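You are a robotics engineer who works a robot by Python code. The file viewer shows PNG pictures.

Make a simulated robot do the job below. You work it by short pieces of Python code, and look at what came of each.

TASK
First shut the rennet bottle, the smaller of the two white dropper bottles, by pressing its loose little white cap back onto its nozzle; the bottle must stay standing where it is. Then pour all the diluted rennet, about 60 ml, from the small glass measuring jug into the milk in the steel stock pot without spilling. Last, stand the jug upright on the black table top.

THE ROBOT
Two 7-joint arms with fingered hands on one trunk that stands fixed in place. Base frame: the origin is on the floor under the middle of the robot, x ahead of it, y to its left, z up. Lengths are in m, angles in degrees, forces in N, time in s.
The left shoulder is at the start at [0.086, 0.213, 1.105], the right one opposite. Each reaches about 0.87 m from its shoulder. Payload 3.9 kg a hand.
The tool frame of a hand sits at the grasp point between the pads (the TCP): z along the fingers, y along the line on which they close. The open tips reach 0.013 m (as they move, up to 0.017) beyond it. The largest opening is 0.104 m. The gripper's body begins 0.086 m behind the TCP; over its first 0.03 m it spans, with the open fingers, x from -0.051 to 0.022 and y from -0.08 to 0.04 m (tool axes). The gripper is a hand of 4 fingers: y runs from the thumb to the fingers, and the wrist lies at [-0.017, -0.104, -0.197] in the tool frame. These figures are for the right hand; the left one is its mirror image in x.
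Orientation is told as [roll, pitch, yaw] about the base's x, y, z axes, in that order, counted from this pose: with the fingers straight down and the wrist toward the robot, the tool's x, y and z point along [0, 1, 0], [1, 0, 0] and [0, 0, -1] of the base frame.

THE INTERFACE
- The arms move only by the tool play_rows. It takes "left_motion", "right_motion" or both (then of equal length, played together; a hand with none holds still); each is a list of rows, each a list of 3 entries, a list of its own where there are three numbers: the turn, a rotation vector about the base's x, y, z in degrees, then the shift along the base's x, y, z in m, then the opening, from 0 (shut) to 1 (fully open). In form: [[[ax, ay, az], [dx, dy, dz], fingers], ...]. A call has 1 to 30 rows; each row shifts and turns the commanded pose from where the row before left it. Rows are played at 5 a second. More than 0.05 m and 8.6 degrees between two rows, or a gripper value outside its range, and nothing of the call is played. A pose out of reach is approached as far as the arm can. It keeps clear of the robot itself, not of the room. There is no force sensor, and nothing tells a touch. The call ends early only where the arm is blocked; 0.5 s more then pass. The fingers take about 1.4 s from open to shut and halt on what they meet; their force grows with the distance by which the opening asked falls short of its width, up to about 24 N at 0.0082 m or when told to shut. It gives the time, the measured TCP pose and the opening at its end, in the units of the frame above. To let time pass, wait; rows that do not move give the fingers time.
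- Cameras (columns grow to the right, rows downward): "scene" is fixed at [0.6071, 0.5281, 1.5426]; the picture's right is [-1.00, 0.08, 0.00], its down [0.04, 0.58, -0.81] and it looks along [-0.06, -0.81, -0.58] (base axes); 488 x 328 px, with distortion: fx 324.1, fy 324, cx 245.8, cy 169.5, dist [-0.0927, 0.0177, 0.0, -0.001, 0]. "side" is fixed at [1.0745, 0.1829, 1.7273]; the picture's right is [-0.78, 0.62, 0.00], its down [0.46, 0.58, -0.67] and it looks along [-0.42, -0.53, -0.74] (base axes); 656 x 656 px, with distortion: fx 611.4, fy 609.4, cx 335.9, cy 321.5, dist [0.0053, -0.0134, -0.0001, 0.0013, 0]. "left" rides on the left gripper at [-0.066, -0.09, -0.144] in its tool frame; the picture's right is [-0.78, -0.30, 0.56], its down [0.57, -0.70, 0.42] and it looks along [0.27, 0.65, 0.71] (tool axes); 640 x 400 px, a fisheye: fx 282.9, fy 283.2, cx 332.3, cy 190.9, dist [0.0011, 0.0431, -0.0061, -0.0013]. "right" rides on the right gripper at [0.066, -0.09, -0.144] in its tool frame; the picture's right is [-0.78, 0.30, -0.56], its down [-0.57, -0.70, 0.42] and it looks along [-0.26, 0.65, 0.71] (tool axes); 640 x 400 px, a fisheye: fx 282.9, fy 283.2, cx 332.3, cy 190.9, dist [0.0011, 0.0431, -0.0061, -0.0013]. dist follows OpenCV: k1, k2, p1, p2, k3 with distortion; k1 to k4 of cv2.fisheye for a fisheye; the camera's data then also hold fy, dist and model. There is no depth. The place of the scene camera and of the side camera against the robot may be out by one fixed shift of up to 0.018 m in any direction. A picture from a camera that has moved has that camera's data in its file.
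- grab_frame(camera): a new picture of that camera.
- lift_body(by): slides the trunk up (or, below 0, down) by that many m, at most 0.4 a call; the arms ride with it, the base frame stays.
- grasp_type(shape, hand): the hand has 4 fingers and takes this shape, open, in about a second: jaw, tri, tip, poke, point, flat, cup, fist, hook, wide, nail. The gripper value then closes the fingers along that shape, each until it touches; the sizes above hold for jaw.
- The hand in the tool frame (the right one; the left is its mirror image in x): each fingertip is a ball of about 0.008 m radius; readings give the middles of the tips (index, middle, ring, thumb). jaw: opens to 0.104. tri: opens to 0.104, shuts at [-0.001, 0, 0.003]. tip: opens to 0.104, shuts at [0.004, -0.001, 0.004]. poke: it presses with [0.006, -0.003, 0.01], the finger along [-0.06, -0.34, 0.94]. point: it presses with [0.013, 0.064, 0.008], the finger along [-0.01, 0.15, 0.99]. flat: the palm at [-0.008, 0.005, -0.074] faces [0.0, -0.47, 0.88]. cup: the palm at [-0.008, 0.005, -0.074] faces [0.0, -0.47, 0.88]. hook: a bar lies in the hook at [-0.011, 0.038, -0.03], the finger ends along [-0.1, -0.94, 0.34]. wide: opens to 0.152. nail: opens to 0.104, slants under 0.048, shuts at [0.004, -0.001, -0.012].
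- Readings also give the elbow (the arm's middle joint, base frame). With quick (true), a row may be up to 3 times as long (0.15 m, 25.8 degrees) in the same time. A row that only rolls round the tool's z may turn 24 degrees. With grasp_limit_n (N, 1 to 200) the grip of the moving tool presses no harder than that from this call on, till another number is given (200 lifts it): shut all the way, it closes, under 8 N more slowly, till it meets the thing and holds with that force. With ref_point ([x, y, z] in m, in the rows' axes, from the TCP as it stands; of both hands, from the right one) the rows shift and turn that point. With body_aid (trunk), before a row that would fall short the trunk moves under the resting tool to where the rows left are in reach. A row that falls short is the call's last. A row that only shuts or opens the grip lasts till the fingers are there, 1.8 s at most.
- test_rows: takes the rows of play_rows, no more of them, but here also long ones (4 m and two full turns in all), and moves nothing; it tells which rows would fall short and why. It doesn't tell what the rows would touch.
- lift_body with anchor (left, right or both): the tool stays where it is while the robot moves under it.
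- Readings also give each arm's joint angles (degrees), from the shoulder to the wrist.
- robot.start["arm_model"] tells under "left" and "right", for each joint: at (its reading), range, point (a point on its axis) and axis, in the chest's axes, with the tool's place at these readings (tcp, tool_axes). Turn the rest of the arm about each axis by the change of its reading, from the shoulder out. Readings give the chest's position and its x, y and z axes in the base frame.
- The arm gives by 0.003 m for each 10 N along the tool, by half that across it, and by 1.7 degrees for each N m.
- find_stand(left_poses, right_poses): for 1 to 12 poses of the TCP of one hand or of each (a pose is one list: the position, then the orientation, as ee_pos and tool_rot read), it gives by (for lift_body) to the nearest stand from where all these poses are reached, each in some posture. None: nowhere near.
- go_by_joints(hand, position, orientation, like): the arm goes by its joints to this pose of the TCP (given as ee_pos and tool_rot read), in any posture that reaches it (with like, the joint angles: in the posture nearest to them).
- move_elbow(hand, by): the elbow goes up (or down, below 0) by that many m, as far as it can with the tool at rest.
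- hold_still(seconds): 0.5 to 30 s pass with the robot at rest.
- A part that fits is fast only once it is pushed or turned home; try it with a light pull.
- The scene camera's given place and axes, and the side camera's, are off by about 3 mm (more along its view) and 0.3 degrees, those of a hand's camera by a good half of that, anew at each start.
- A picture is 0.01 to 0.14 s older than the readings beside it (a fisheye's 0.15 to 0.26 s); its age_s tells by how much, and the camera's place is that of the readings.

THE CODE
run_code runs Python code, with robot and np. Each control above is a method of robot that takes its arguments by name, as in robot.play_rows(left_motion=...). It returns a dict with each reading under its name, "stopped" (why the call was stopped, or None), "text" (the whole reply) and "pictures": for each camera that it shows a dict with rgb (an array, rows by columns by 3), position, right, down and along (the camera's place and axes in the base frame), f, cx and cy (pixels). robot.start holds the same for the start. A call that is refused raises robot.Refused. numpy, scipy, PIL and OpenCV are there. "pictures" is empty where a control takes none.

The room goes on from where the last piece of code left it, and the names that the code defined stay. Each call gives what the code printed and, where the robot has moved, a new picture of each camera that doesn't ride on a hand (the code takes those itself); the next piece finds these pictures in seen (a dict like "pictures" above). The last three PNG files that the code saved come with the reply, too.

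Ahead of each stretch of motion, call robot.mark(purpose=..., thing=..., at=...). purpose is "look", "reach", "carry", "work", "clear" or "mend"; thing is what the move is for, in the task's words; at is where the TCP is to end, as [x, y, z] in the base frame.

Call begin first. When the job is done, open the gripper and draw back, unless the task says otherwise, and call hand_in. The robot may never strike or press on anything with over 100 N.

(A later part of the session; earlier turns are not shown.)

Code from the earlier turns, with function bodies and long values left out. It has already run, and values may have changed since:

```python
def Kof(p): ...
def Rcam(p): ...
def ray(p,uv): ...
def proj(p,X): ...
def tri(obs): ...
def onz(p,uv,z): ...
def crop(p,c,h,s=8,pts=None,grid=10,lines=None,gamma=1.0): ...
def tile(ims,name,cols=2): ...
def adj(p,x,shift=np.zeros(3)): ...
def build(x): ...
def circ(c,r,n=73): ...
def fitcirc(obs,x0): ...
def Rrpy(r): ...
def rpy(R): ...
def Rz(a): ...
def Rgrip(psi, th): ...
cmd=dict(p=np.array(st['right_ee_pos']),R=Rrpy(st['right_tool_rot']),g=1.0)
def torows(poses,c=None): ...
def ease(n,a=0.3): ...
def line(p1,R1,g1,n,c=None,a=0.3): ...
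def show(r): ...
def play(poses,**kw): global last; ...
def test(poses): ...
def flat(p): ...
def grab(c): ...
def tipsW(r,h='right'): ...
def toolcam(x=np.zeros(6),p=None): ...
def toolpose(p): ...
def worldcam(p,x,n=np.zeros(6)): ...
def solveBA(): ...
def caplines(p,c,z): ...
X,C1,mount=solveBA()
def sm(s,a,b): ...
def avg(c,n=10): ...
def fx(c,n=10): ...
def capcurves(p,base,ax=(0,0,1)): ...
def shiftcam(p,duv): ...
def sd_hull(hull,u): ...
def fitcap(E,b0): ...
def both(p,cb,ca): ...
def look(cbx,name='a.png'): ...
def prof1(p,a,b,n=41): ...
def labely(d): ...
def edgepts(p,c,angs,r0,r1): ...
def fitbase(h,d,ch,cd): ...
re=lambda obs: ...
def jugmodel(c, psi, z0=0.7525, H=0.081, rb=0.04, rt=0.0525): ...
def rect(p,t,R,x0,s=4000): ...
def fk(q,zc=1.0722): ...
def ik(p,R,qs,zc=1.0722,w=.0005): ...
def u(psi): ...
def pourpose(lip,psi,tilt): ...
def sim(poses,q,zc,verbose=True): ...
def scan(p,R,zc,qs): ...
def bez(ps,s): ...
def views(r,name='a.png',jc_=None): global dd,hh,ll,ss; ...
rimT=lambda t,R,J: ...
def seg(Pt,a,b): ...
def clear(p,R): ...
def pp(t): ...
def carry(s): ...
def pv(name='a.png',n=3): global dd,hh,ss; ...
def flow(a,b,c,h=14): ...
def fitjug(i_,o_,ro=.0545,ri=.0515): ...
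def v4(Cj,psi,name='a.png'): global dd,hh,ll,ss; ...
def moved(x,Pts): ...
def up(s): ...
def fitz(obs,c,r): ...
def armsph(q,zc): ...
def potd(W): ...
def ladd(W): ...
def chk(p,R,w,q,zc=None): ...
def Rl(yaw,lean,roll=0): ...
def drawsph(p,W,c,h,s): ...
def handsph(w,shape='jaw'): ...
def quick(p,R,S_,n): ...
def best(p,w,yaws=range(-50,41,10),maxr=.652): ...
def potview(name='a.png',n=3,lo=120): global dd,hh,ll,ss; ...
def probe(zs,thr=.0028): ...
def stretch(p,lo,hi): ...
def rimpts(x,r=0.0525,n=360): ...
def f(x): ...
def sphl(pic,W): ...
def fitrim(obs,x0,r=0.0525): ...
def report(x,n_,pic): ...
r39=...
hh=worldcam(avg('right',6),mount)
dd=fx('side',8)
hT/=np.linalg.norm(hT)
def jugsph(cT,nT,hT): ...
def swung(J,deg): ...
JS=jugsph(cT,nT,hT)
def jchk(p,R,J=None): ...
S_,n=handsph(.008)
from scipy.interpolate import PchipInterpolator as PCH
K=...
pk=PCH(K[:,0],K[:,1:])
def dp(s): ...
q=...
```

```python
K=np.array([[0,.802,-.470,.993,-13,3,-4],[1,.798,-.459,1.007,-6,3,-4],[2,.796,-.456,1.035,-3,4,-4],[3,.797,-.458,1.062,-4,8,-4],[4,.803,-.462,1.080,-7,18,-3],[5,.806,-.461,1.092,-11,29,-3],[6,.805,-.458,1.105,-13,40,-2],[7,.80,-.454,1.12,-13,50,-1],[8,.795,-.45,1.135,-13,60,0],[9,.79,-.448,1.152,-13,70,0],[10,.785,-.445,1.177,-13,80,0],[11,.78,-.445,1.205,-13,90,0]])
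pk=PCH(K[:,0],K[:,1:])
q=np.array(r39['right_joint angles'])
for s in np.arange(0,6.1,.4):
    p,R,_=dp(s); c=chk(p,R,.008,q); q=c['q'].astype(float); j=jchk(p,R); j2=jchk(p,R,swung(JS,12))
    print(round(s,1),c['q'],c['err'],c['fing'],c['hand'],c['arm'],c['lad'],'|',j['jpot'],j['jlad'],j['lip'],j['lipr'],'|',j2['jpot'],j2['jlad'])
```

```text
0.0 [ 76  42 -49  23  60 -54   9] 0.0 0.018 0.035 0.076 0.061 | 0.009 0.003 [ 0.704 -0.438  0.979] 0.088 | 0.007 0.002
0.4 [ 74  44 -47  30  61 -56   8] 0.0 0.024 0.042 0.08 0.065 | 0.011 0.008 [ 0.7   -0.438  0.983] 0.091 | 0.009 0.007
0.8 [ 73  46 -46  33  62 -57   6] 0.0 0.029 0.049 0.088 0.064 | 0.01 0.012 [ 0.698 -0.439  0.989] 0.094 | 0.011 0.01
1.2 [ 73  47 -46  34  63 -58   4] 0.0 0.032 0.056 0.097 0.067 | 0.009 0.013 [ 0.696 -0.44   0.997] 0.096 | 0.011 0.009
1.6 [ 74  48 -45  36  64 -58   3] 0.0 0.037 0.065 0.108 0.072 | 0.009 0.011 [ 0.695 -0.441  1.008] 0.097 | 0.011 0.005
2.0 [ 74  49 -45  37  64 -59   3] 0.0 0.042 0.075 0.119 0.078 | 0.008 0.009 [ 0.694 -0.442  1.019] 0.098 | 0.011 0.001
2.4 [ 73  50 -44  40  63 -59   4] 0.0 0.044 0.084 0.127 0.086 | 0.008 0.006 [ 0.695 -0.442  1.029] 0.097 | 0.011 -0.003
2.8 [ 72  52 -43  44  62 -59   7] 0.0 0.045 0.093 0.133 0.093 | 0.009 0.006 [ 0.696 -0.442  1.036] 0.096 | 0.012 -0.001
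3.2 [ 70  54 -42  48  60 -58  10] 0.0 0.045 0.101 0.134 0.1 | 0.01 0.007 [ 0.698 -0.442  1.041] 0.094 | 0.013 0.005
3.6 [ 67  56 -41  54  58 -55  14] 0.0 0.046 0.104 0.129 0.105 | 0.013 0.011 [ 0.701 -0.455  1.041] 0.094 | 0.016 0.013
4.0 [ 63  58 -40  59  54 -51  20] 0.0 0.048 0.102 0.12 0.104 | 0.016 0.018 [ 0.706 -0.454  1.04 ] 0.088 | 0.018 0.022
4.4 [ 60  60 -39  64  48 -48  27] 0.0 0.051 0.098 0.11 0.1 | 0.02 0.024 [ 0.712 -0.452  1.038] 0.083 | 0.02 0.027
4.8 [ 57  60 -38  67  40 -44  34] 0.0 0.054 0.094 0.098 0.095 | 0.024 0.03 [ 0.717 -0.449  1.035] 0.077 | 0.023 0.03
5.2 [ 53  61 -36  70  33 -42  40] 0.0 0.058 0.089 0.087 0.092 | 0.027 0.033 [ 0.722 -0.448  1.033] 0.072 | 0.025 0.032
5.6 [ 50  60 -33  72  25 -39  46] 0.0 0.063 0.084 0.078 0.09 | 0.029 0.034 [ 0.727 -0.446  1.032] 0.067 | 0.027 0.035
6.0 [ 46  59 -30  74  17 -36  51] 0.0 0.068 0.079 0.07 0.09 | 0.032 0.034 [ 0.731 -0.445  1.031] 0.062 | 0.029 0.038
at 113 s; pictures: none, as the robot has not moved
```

```python
K[4,1]=.809;K[5,1]=.815;K[6,1]=.814;K[7,1]=.807;K[8,1]=.80
pk=PCH(K[:,0],K[:,1:])
print([ (round(s,1),jchk(*dp(s)[:2])['jlad'],jchk(*dp(s)[:2])['jpot'],jchk(*dp(s)[:2])['lipr']) for s in np.arange(2.8,7.1,.4)])
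robot.mark(purpose='mend',thing='glass measuring jug',at=dp(3)[0].round(3).tolist())
ps=[dp(3*s) for s in ease(13,.25)]
t=test(ps)
if 'short' not in t['text']:
    r40=play(ps); potview(n=1); potview(n=4)
```

```text
[(np.float64(2.8), np.float64(0.006), np.float64(0.009), np.float64(0.096)), (np.float64(3.2), np.float64(0.007), np.float64(0.011), np.float64(0.093)), (np.float64(3.6), np.float64(0.012), np.float64(0.016), np.float64(0.091)), (np.float64(4.0), np.float64(0.021), np.float64(0.021), np.float64(0.082)), (np.float64(4.4), np.float64(0.029), np.float64(0.026), np.float64(0.075)), (np.float64(4.8), np.float64(0.034), np.float64(0.03), np.float64(0.068)), (np.float64(5.2), np.float64(0.037), np.float64(0.033), np.float64(0.063)), (np.float64(5.6), np.float64(0.038), np.float64(0.035), np.float64(0.058)), (np.float64(6.0), np.float64(0.039), np.float64(0.038), np.float64(0.053)), (np.float64(6.4), np.float64(0.039), np.float64(0.037), np.float64(0.05)), (np.float64(6.8), np.float64(0.039), np.float64(0.037), np.float64(0.048))]
every row is in reach
right fingertips at the last pose, as now bent (base frame): [[0.8, -0.451, 1.059], [0.8, -0.469, 1.061], [0.78, -0.482, 1.128], [0.787, -0.458, 1.059]]
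t 116.6 stopped None pos [0.7953, -0.4582, 1.0634] rot [-4.1, -7.9, -4.2] w 0.0002 cmd [ 0.797 -0.458  1.062] [-4. -8. -4.]
 tips [[0.0077, 0.0035, 0.0036], [-0.0108, 0.004, 0.0031], [-0.029, -0.005, -0.0644], [-0.001, -0.0101, 0.0033]] 
 q [71.8, 54.8, -45.8, 48.0, 63.1, -58.3, 9.6] elbow [0.3229, -0.388, 1.1685] chest [0.0002, -0.0003, 1.1626]
at 117 s; pictures: scene, side, a.png, b.png
```

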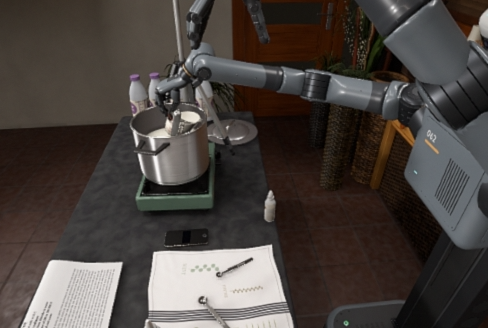

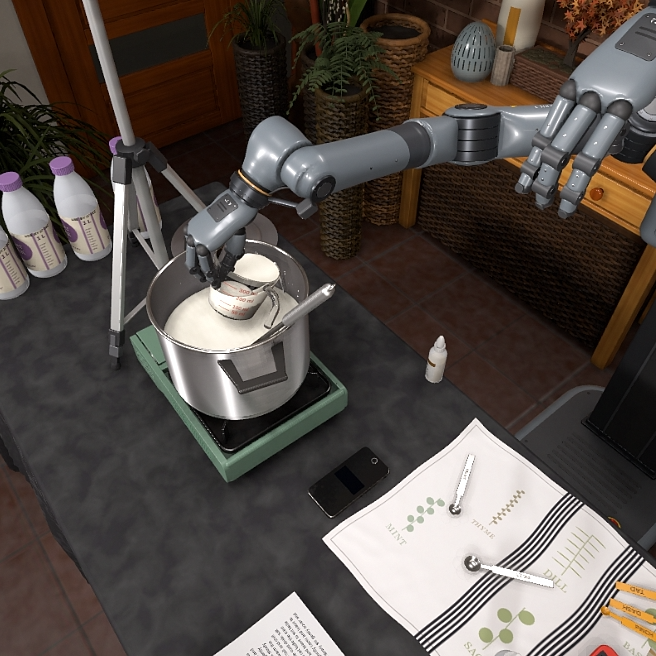

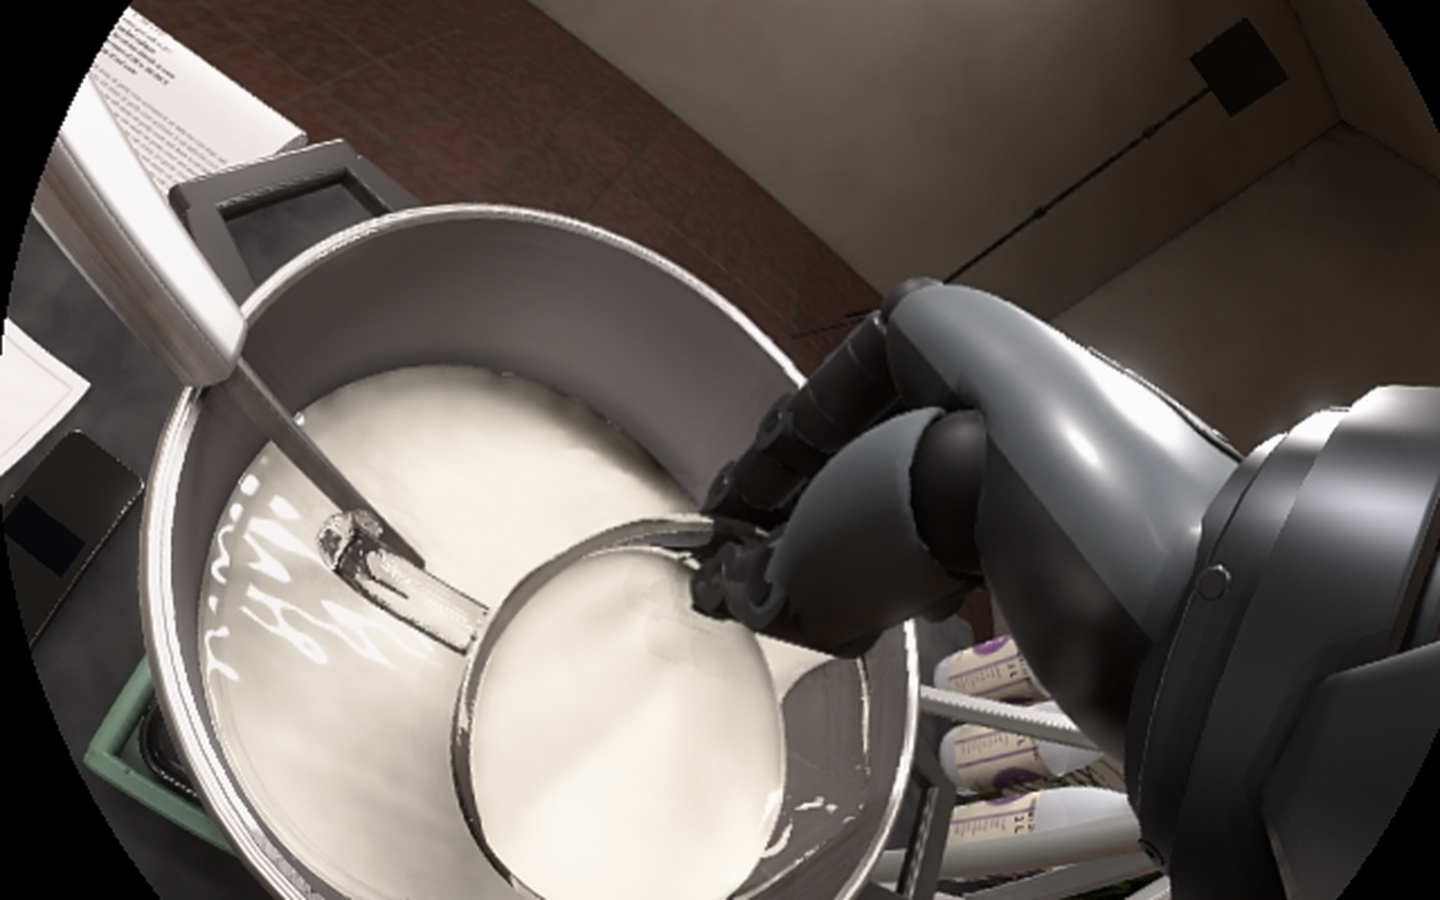

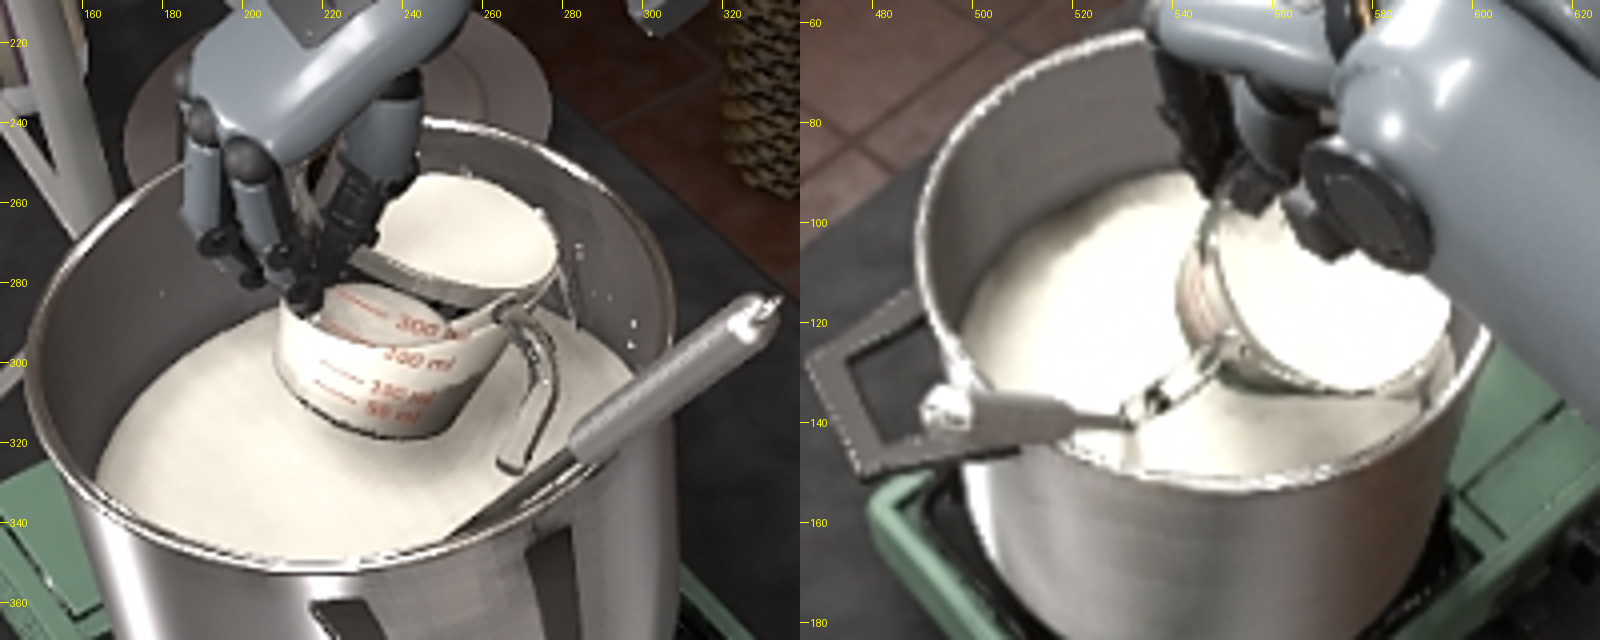

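```python
hB=hh
robot.mark(purpose='mend',thing='milk in the glass measuring jug',at=dp(9)[0].round(3).tolist())
ps=[dp(3+6*s) for s in ease(30,.12)]
t=test(ps)
if 'short' not in t['text']:
    r41=play(ps); potview(n=1); potview(n=2)
    crop(dd,(235,255),(90,80),6,grid=20).save('b.png')
```

```text
every row is in reach
right fingertips at the last pose, as now bent (base frame): [[0.796, -0.441, 1.155], [0.791, -0.459, 1.156], [0.722, -0.462, 1.17], [0.788, -0.448, 1.143]]
t 123.4 stopped None pos [0.79, -0.4477, 1.154] rot [0.2, -69.8, -13.3] w 0.0002 cmd [ 0.79  -0.448  1.152] [ -0. -70. -13.]
 tips [[0.0068, 0.0027, 0.0044], [-0.0116, 0.005, 0.0028], [-0.029, -0.005, -0.0644], [-0.0021, -0.0104, 0.003]] 
 q [33.9, 31.3, 6.0, 71.6, -47.3, -8.2, 71.3] elbow [0.2593, -0.3587, 0.9813] chest [-0.0003, -0.0001, 1.1622]
at 123 s; pictures: scene, side, a.png, b.png
```

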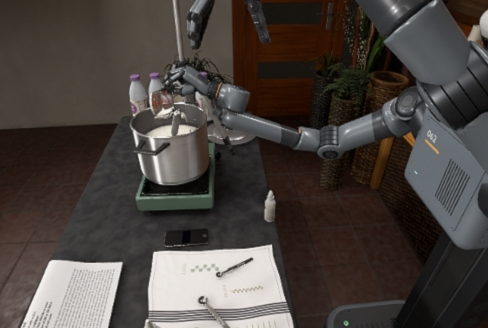

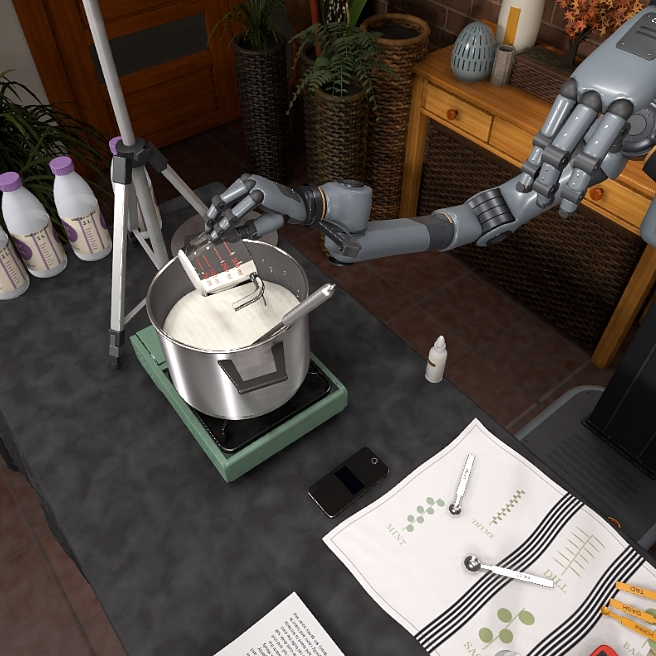

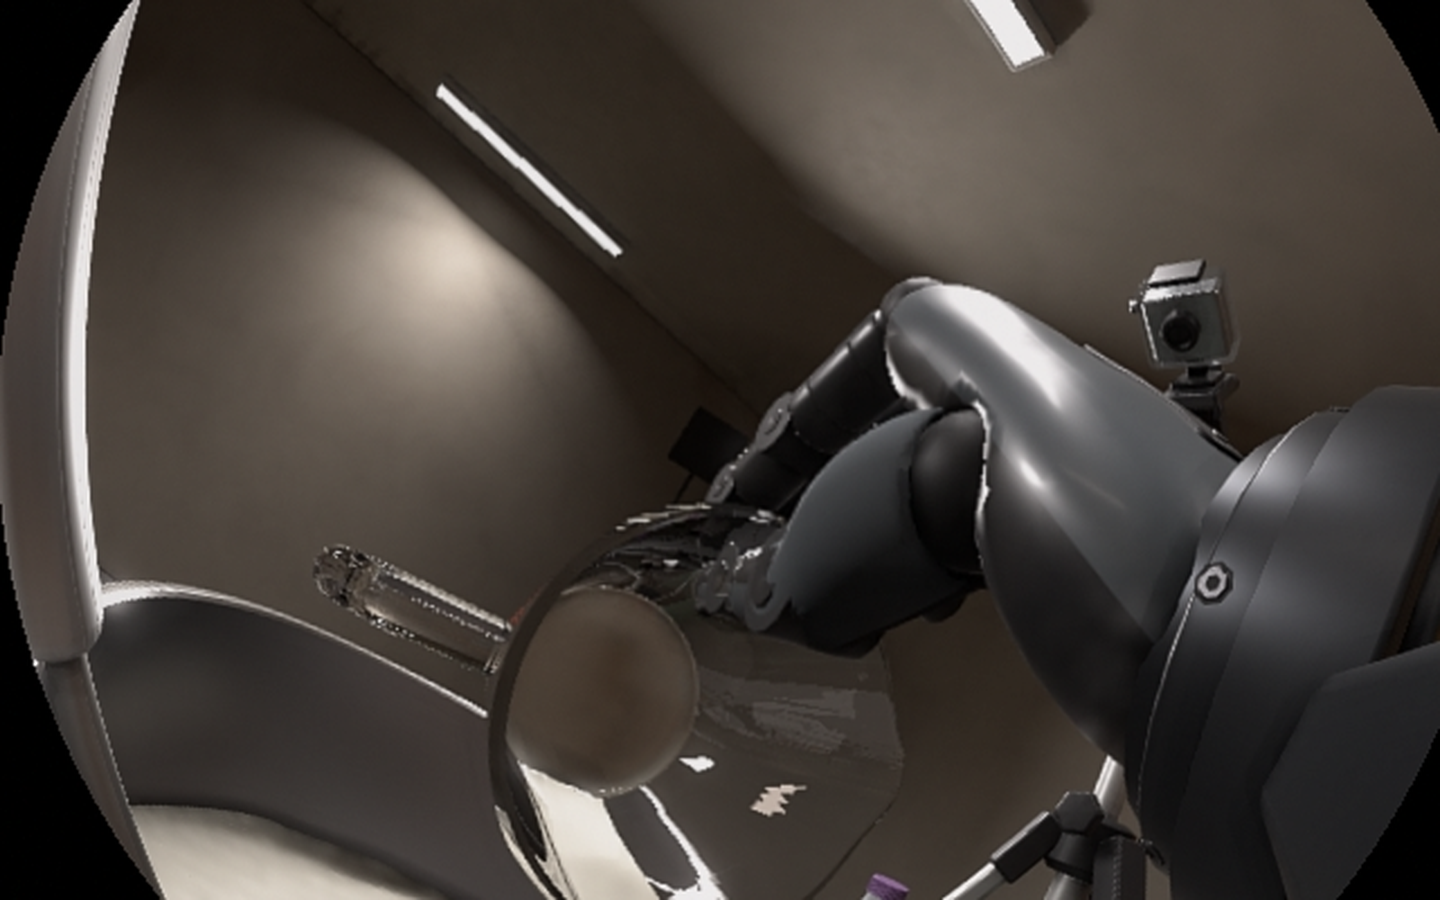

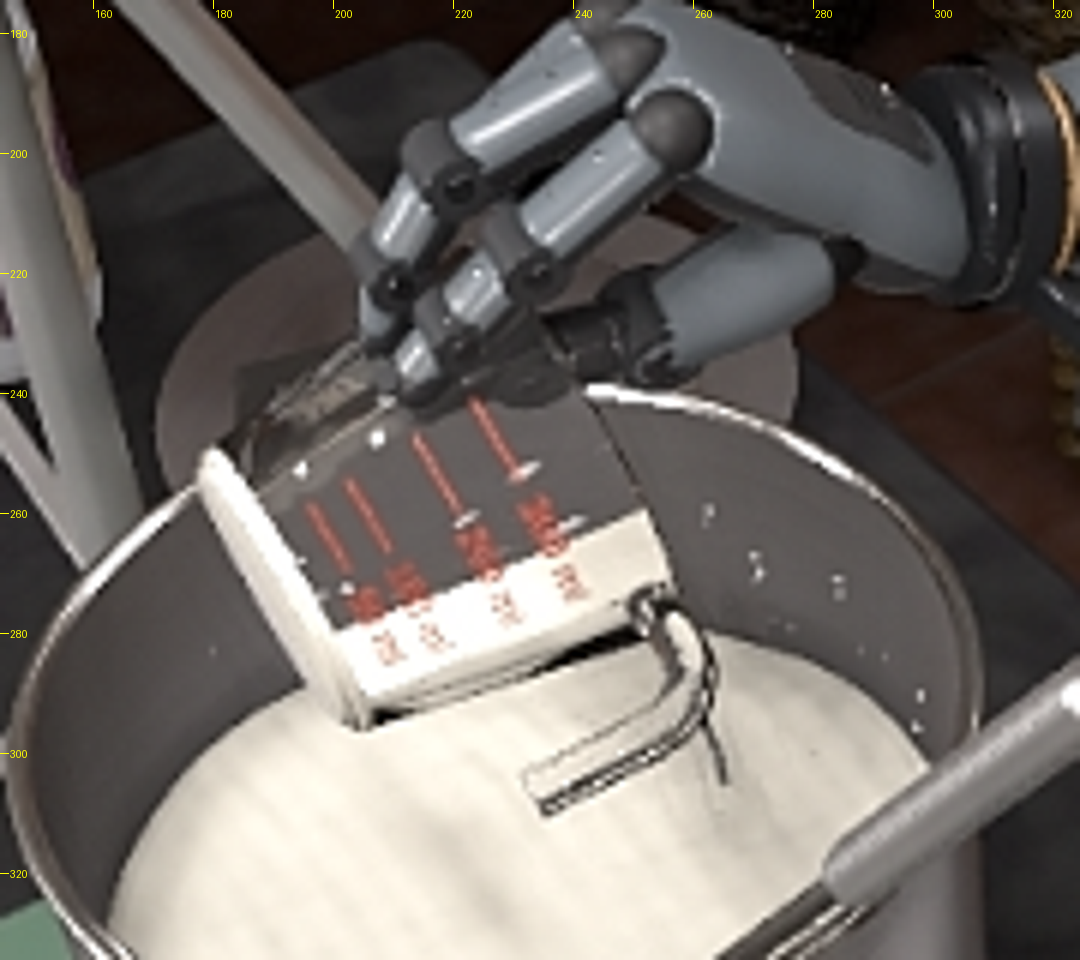

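```python
hh=worldcam(avg('right',3),mount); dd=fx('side',4); sc=fx('scene',6); hC=hh
rp=[(275,233),(300,225),(320,224),(342,229),(252,252),(232,282),(221,320),(223,355),(238,388)]
x,n_,res=fitrim([(hh,rp),(dd,[(235,229),(243,243),(252,260),(256,273)])],[.77,-.445,1.10,-0.3,-1.35],0.0525); print(res.round(1),res.std()); c2,n2=report(x,n_,hh); P=rimpts(x)
Pb=rimpts(np.r_[x[:3]-.083*n_,x[3:]],.037)
tile([crop(hh,(290,300),(130,100),4,grid=20,lines=[proj(hh,P),proj(hh,Pb)]),crop(dd,(225,265),(55,50),8,grid=20,lines=[proj(dd,P),proj(dd,Pb)])],'a.png',2)
crop(sc,(172,105),(40,36),14,lines=[proj(sc,P),proj(sc,Pb)]).save('b.png')
```

```text
[-1.  -0.4 -0.4 -0.6  0.5  1.3  0.6 -0.5 -1.6 -0.4 -0.6 -0.2 -0.9] 0.7243628705529827
centre [ 0.7534 -0.4427  1.1103] n [-0.977  0.136  0.166] tilt 80.4 | tool: c [-0.005  -0.0517 -0.0155] n [-0.088 -0.18  -0.98 ] swing 10.4 side -5.0 depth 0.0283 r 0.0444
at 123 s; pictures: b.png
```

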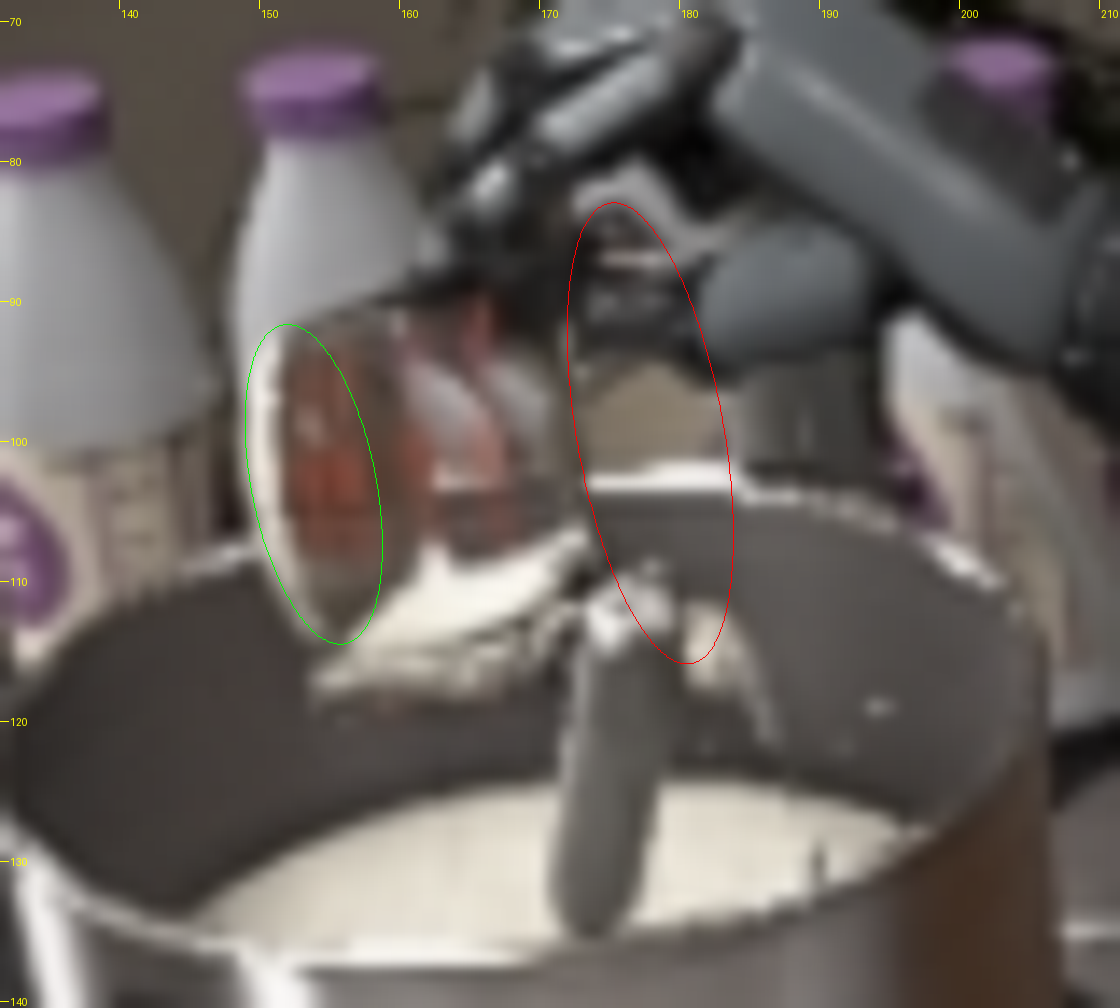

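```python
q=np.array(r41['right_joint angles'])
for s in (9.5,10,10.5):
    p,R,_=dp(s); c=chk(p,R,.008,q); q=c['q'].astype(float); print(s,c,jchk(p,R,jugsph(c2,n2,hT)))
robot.mark(purpose='mend',thing='milk in the glass measuring jug',at=dp(10.5)[0].round(3).tolist())
ps=[dp(9+1.5*s) for s in ease(8,.25)]+[dp(10.5)]*8
t=test(ps)
if 'short' not in t['text']:
    r42=play(ps); potview(n=1); potview(n=2)
    sc=fx('scene',4)
    tile([crop(dd,(235,250),(80,75),6,grid=20),crop(sc,(175,100),(40,37),12)],'b.png',2)
```

```text
9.5 {'err': np.float64(0.0), 'q': array([ 38,  18,  20,  70, -52,   2,  58]), 'fing': np.float64(0.091), 'hand': np.float64(0.056), 'arm': np.float64(0.03), 'lad': np.float64(0.096)} {'jpot': np.float64(0.057), 'jlad': np.float64(0.057), 'lip': array([ 0.756, -0.446,  1.066]), 'lipr': np.float64(0.038), 'low': np.float64(1.066)}
10 {'err': np.float64(0.0), 'q': array([ 41,  12,  29,  69, -52,   9,  48]), 'fing': np.float64(0.096), 'hand': np.float64(0.055), 'arm': np.float64(0.027), 'lad': np.float64(0.093)} {'jpot': np.float64(0.066), 'jlad': np.float64(0.064), 'lip': array([ 0.762, -0.447,  1.077]), 'lipr': np.float64(0.033), 'low': np.float64(1.077)}
10.5 {'err': np.float64(0.0), 'q': array([ 45,   8,  35,  68, -50,  16,  40]), 'fing': np.float64(0.101), 'hand': np.float64(0.052), 'arm': np.float64(0.023), 'lad': np.float64(0.09)} {'jpot': np.float64(0.074), 'jlad': np.float64(0.073), 'lip': array([ 0.768, -0.449,  1.089]), 'lipr': np.float64(0.029), 'low': np.float64(1.089)}
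every row is in reach
right fingertips at the last pose, as now bent (base frame): [[0.787, -0.438, 1.194], [0.782, -0.455, 1.196], [0.712, -0.459, 1.192], [0.783, -0.446, 1.181]]
t 126.7 stopped None pos [0.7799, -0.4437, 1.192] rot [-1.2, -84.8, -12.0] w 0.0002 cmd [ 0.7825 -0.445   1.1906] [ -0. -85. -13.]
 tips [[0.0069, 0.0013, 0.004], [-0.0116, 0.005, 0.0028], [-0.0298, -0.0044, -0.0642], [-0.0021, -0.0104, 0.003]] 
 q [45.7, 6.4, 37.6, 68.3, -57.6, 16.6, 45.2] elbow [0.3062, -0.2411, 0.9807] chest [-0.0003, -0.0001, 1.1626]
at 127 s; pictures: scene, side, a.png, b.png
```

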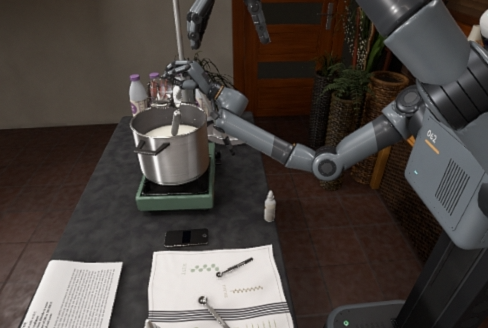

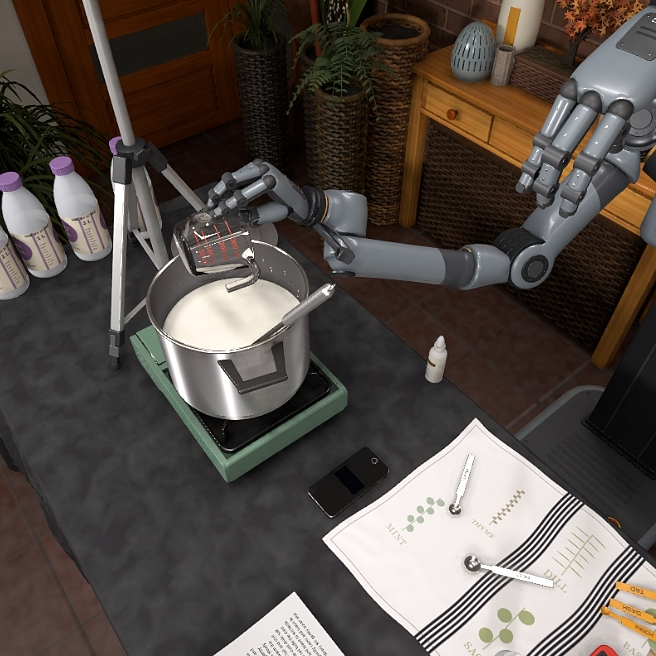

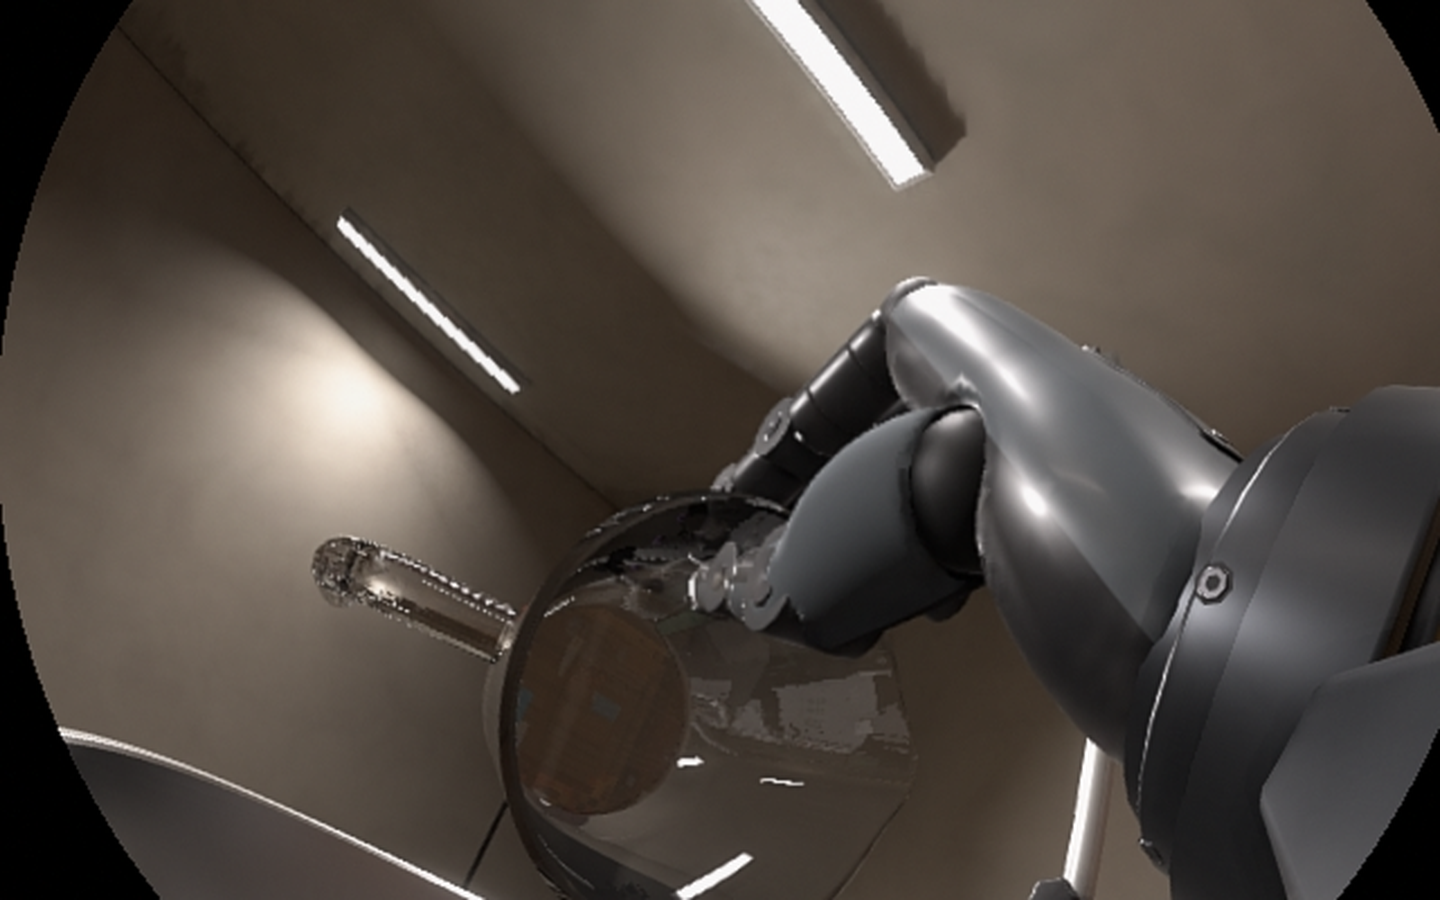

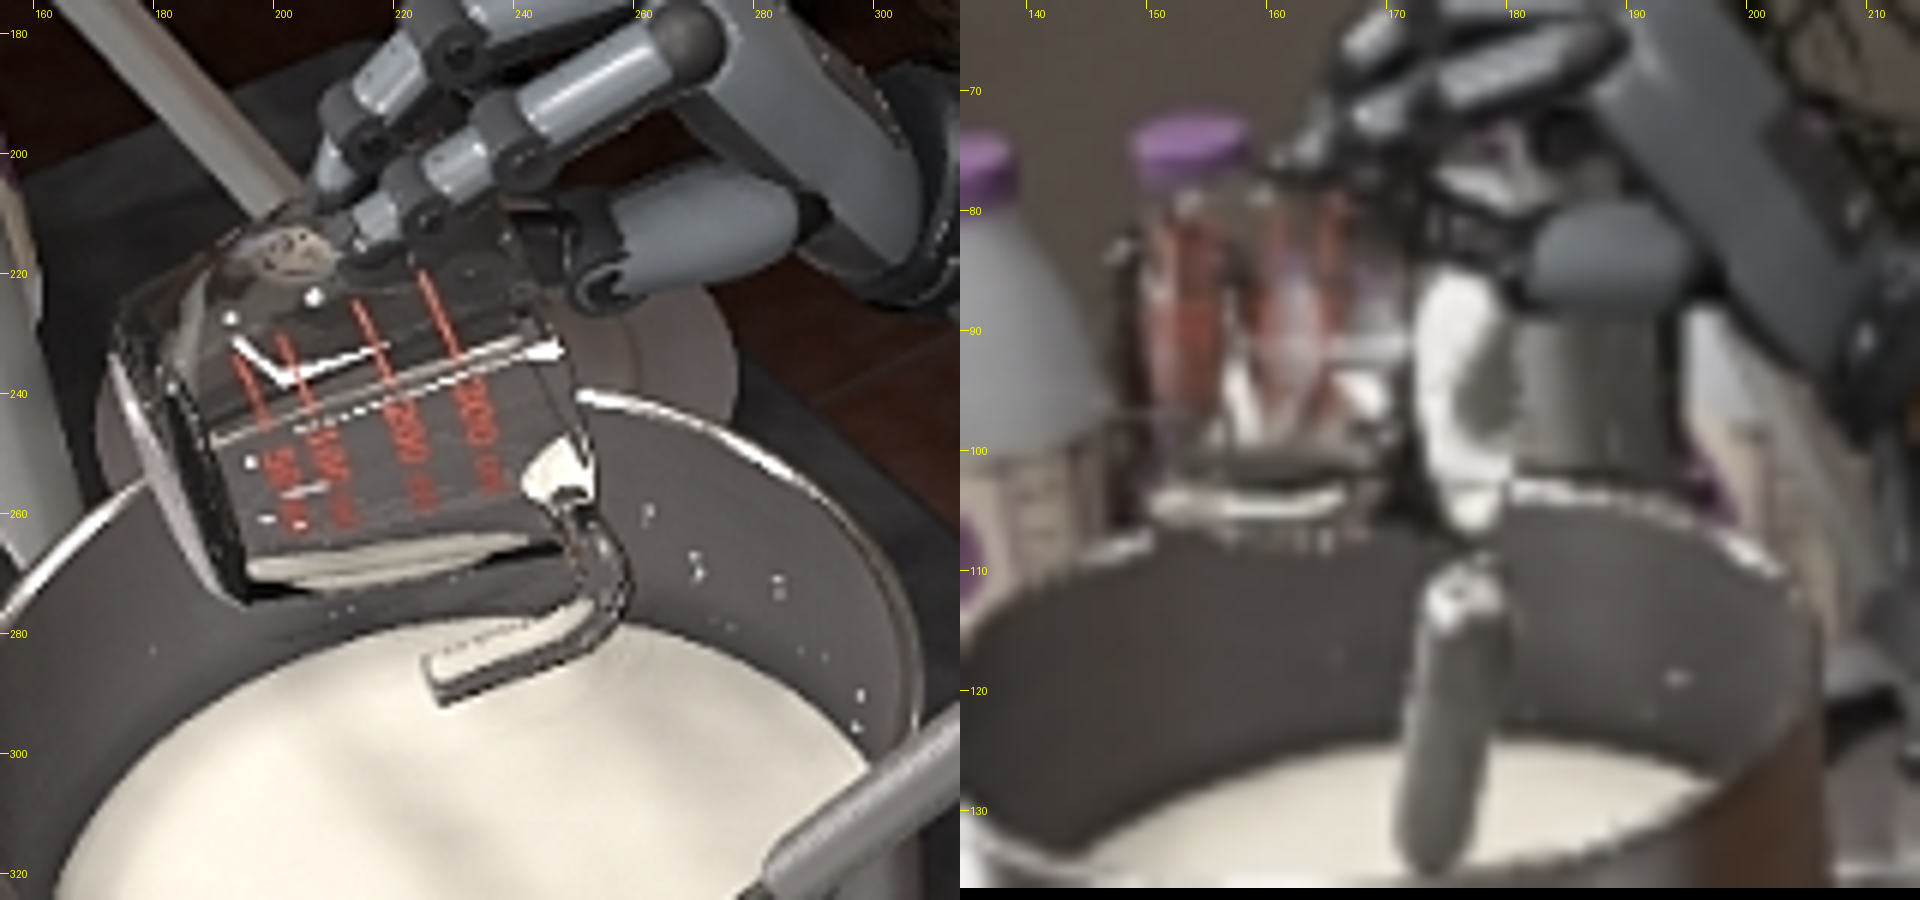

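```python
K2=np.array([[0,*cmd['p'],-13,85,0],[1,.780,-.445,1.183,-12,58,0],[2,.770,-.443,1.18,-10,28,0],[3,.70,-.428,1.182,2,10,0],[4,.61,-.402,1.165,20,-2,0],[5,.566,-.385,1.07,38,-10,0],[6,.562,-.38,.95,50,-15,0],[7,.565,-.38,.845,55,-17,0]])
pk2=PCH(K2[:,0],K2[:,1:])
def dp2(s):
    k=pk2(s); return (k[:3],Rl(k[3],k[4],k[5]),0.0)
q=np.array(r42['right_joint angles'])
for s in np.arange(0,7.01,.35):
    p,R,_=dp2(s); c=chk(p,R,.008,q); q=c['q'].astype(float); j=jchk(p,R); j2=jchk(p,R,swung(JS,15)); j3=jchk(p,R,swung(JS,-15))
    W=np.c_[p+S_[:,:3]@R.T,S_[:,3]]
    print(round(s,2),c['q'],c['err'],c['fing'],c['hand'],c['arm'],c['lad'],'|',min(j['jpot'],j2['jpot'],j3['jpot']),min(j['jlad'],j2['jlad'],j3['jlad']),j['low'],'xmax',(W[:,0]+W[:,3]).max().round(3))
t=test([dp2(s) for s in np.linspace(0,7,29)[1:]])
```

```text
0.0 [ 46   6  39  67 -57  18  44] 0.0 0.101 0.052 0.021 0.09 | 0.074 0.068 1.086 xmax 0.798
0.35 [ 37  22  16  72 -48  -1  59] 0.0 0.111 0.077 0.039 0.102 | 0.068 0.063 1.084 xmax 0.799
0.7 [ 34  41  -2  78 -23 -18  58] 0.0 0.122 0.099 0.068 0.112 | 0.063 0.061 1.085 xmax 0.799
1.05 [ 37  52 -12  83   0 -30  52] 0.0 0.129 0.121 0.101 0.121 | 0.061 0.059 1.089 xmax 0.798
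1.4 [ 42  59 -17  84  20 -41  43] 0.0 0.137 0.145 0.139 0.13 | 0.057 0.054 1.084 xmax 0.797
1.75 [ 50  61 -20  81  35 -52  33] 0.0 0.136 0.168 0.177 0.141 | 0.053 0.049 1.083 xmax 0.795
2.1 [ 56  61 -21  76  44 -60  26] 0.0 0.135 0.185 0.206 0.143 | 0.053 0.047 1.085 xmax 0.796
2.45 [ 59  62 -21  76  52 -68  20] 0.0 0.131 0.2 0.23 0.138 | 0.048 0.044 1.089 xmax 0.782
2.8 [ 59  64 -19  78  60 -75  15] 0.0 0.121 0.201 0.253 0.134 | 0.037 0.058 1.094 xmax 0.756
3.15 [ 58  67 -17  80  66 -81  11] 0.0 0.116 0.198 0.272 0.135 | 0.033 0.088 1.098 xmax 0.733
3.5 [ 55  69 -14  84  73 -87   7] 0.0 0.112 0.191 0.288 0.141 | 0.052 0.123 1.098 xmax 0.705
3.85 [ 52  71 -11  89  79 -91   3] 0.0 0.107 0.183 0.3 0.141 | 0.065 0.145 1.094 xmax 0.679
4.2 [ 49  72  -9  91  83 -94  -1] 0.0 0.1 0.169 0.299 0.14 | 0.071 0.16 1.084 xmax 0.661
4.55 [ 43  72  -7  95  86 -95  -6] 0.0 0.082 0.139 0.277 0.141 | 0.075 0.174 1.054 xmax 0.646
4.9 [ 38  71  -7  98  87 -94 -11] 0.0 0.065 0.104 0.246 0.138 | 0.085 0.185 1.017 xmax 0.636
5.25 [ 35  70  -8  98  87 -93 -16] 0.0 0.046 0.071 0.212 0.13 | 0.083 0.184 0.98 xmax 0.635
5.6 [ 32  68 -11  98  85 -91 -21] 0.0 0.043 0.047 0.176 0.126 | 0.08 0.184 0.939 xmax 0.634
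5.95 [ 30  66 -14  97  83 -88 -26] 0.0 0.045 0.044 0.143 0.127 | 0.077 0.192 0.899 xmax 0.634
6.3 [ 29  65 -16  96  81 -86 -30] 0.0 0.046 0.045 0.116 0.137 | 0.075 0.195 0.861 xmax 0.634
6.65 [ 28  62 -19  94  79 -83 -33] 0.0 0.046 0.044 0.095 0.147 | 0.072 0.2 0.825 xmax 0.635
7.0 [ 27  60 -22  91  77 -80 -36] 0.0 0.045 0.043 0.082 0.155 | 0.069 0.205 0.791 xmax 0.637
every row is in reach
right fingertips at the last pose, as now bent (base frame): [[0.559, -0.374, 0.842], [0.575, -0.382, 0.842], [0.597, -0.384, 0.909], [0.56, -0.389, 0.846]]
at 127 s; pictures: scene, side
```

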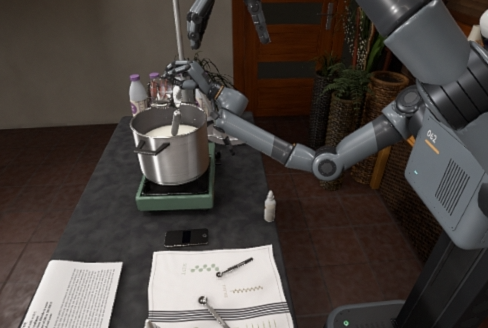

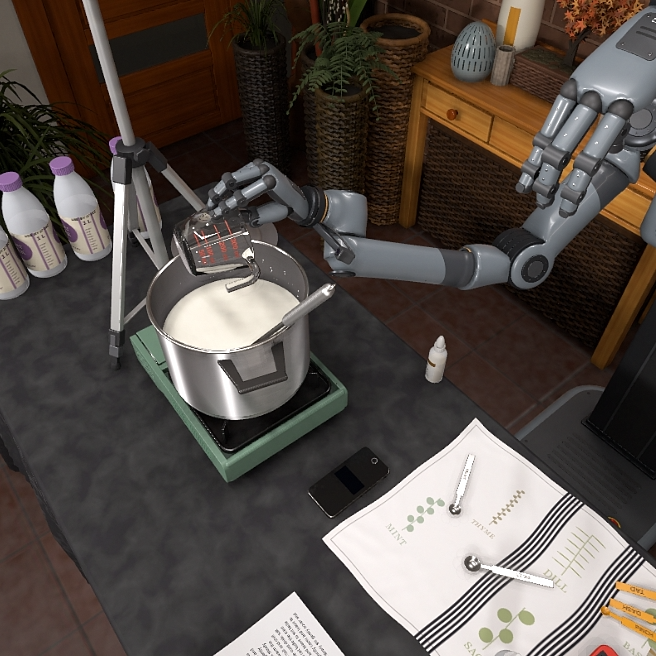

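```python
robot.mark(purpose='carry',thing='glass measuring jug',at=dp2(2.15)[0].round(3).tolist())
ps=[dp2(2.15*s) for s in ease(14,.25)]
r43=play(ps); potview(n=1); potview(n=3)
crop(dd,(235,240),(90,80),6,grid=20).save('b.png')
```

```text
t 130.1 stopped None pos [0.7655, -0.4417, 1.1813] rot [-0.1, -24.7, -9.1] w 0.0002 cmd [ 0.7654 -0.4421  1.1801] [  0.     -24.7435  -9.1748]
 tips [[0.0059, 0.0026, 0.0035], [-0.0104, 0.0042, 0.003], [-0.0298, -0.0044, -0.0642], [-0.0008, -0.0106, 0.003]] 
 q [65.9, 74.2, -45.0, 79.1, 57.1, -51.9, 35.1] elbow [0.255, -0.4551, 1.1947] chest [-0.0002, -0.0002, 1.1626]
at 130 s; pictures: scene, side, a.png, b.png
```

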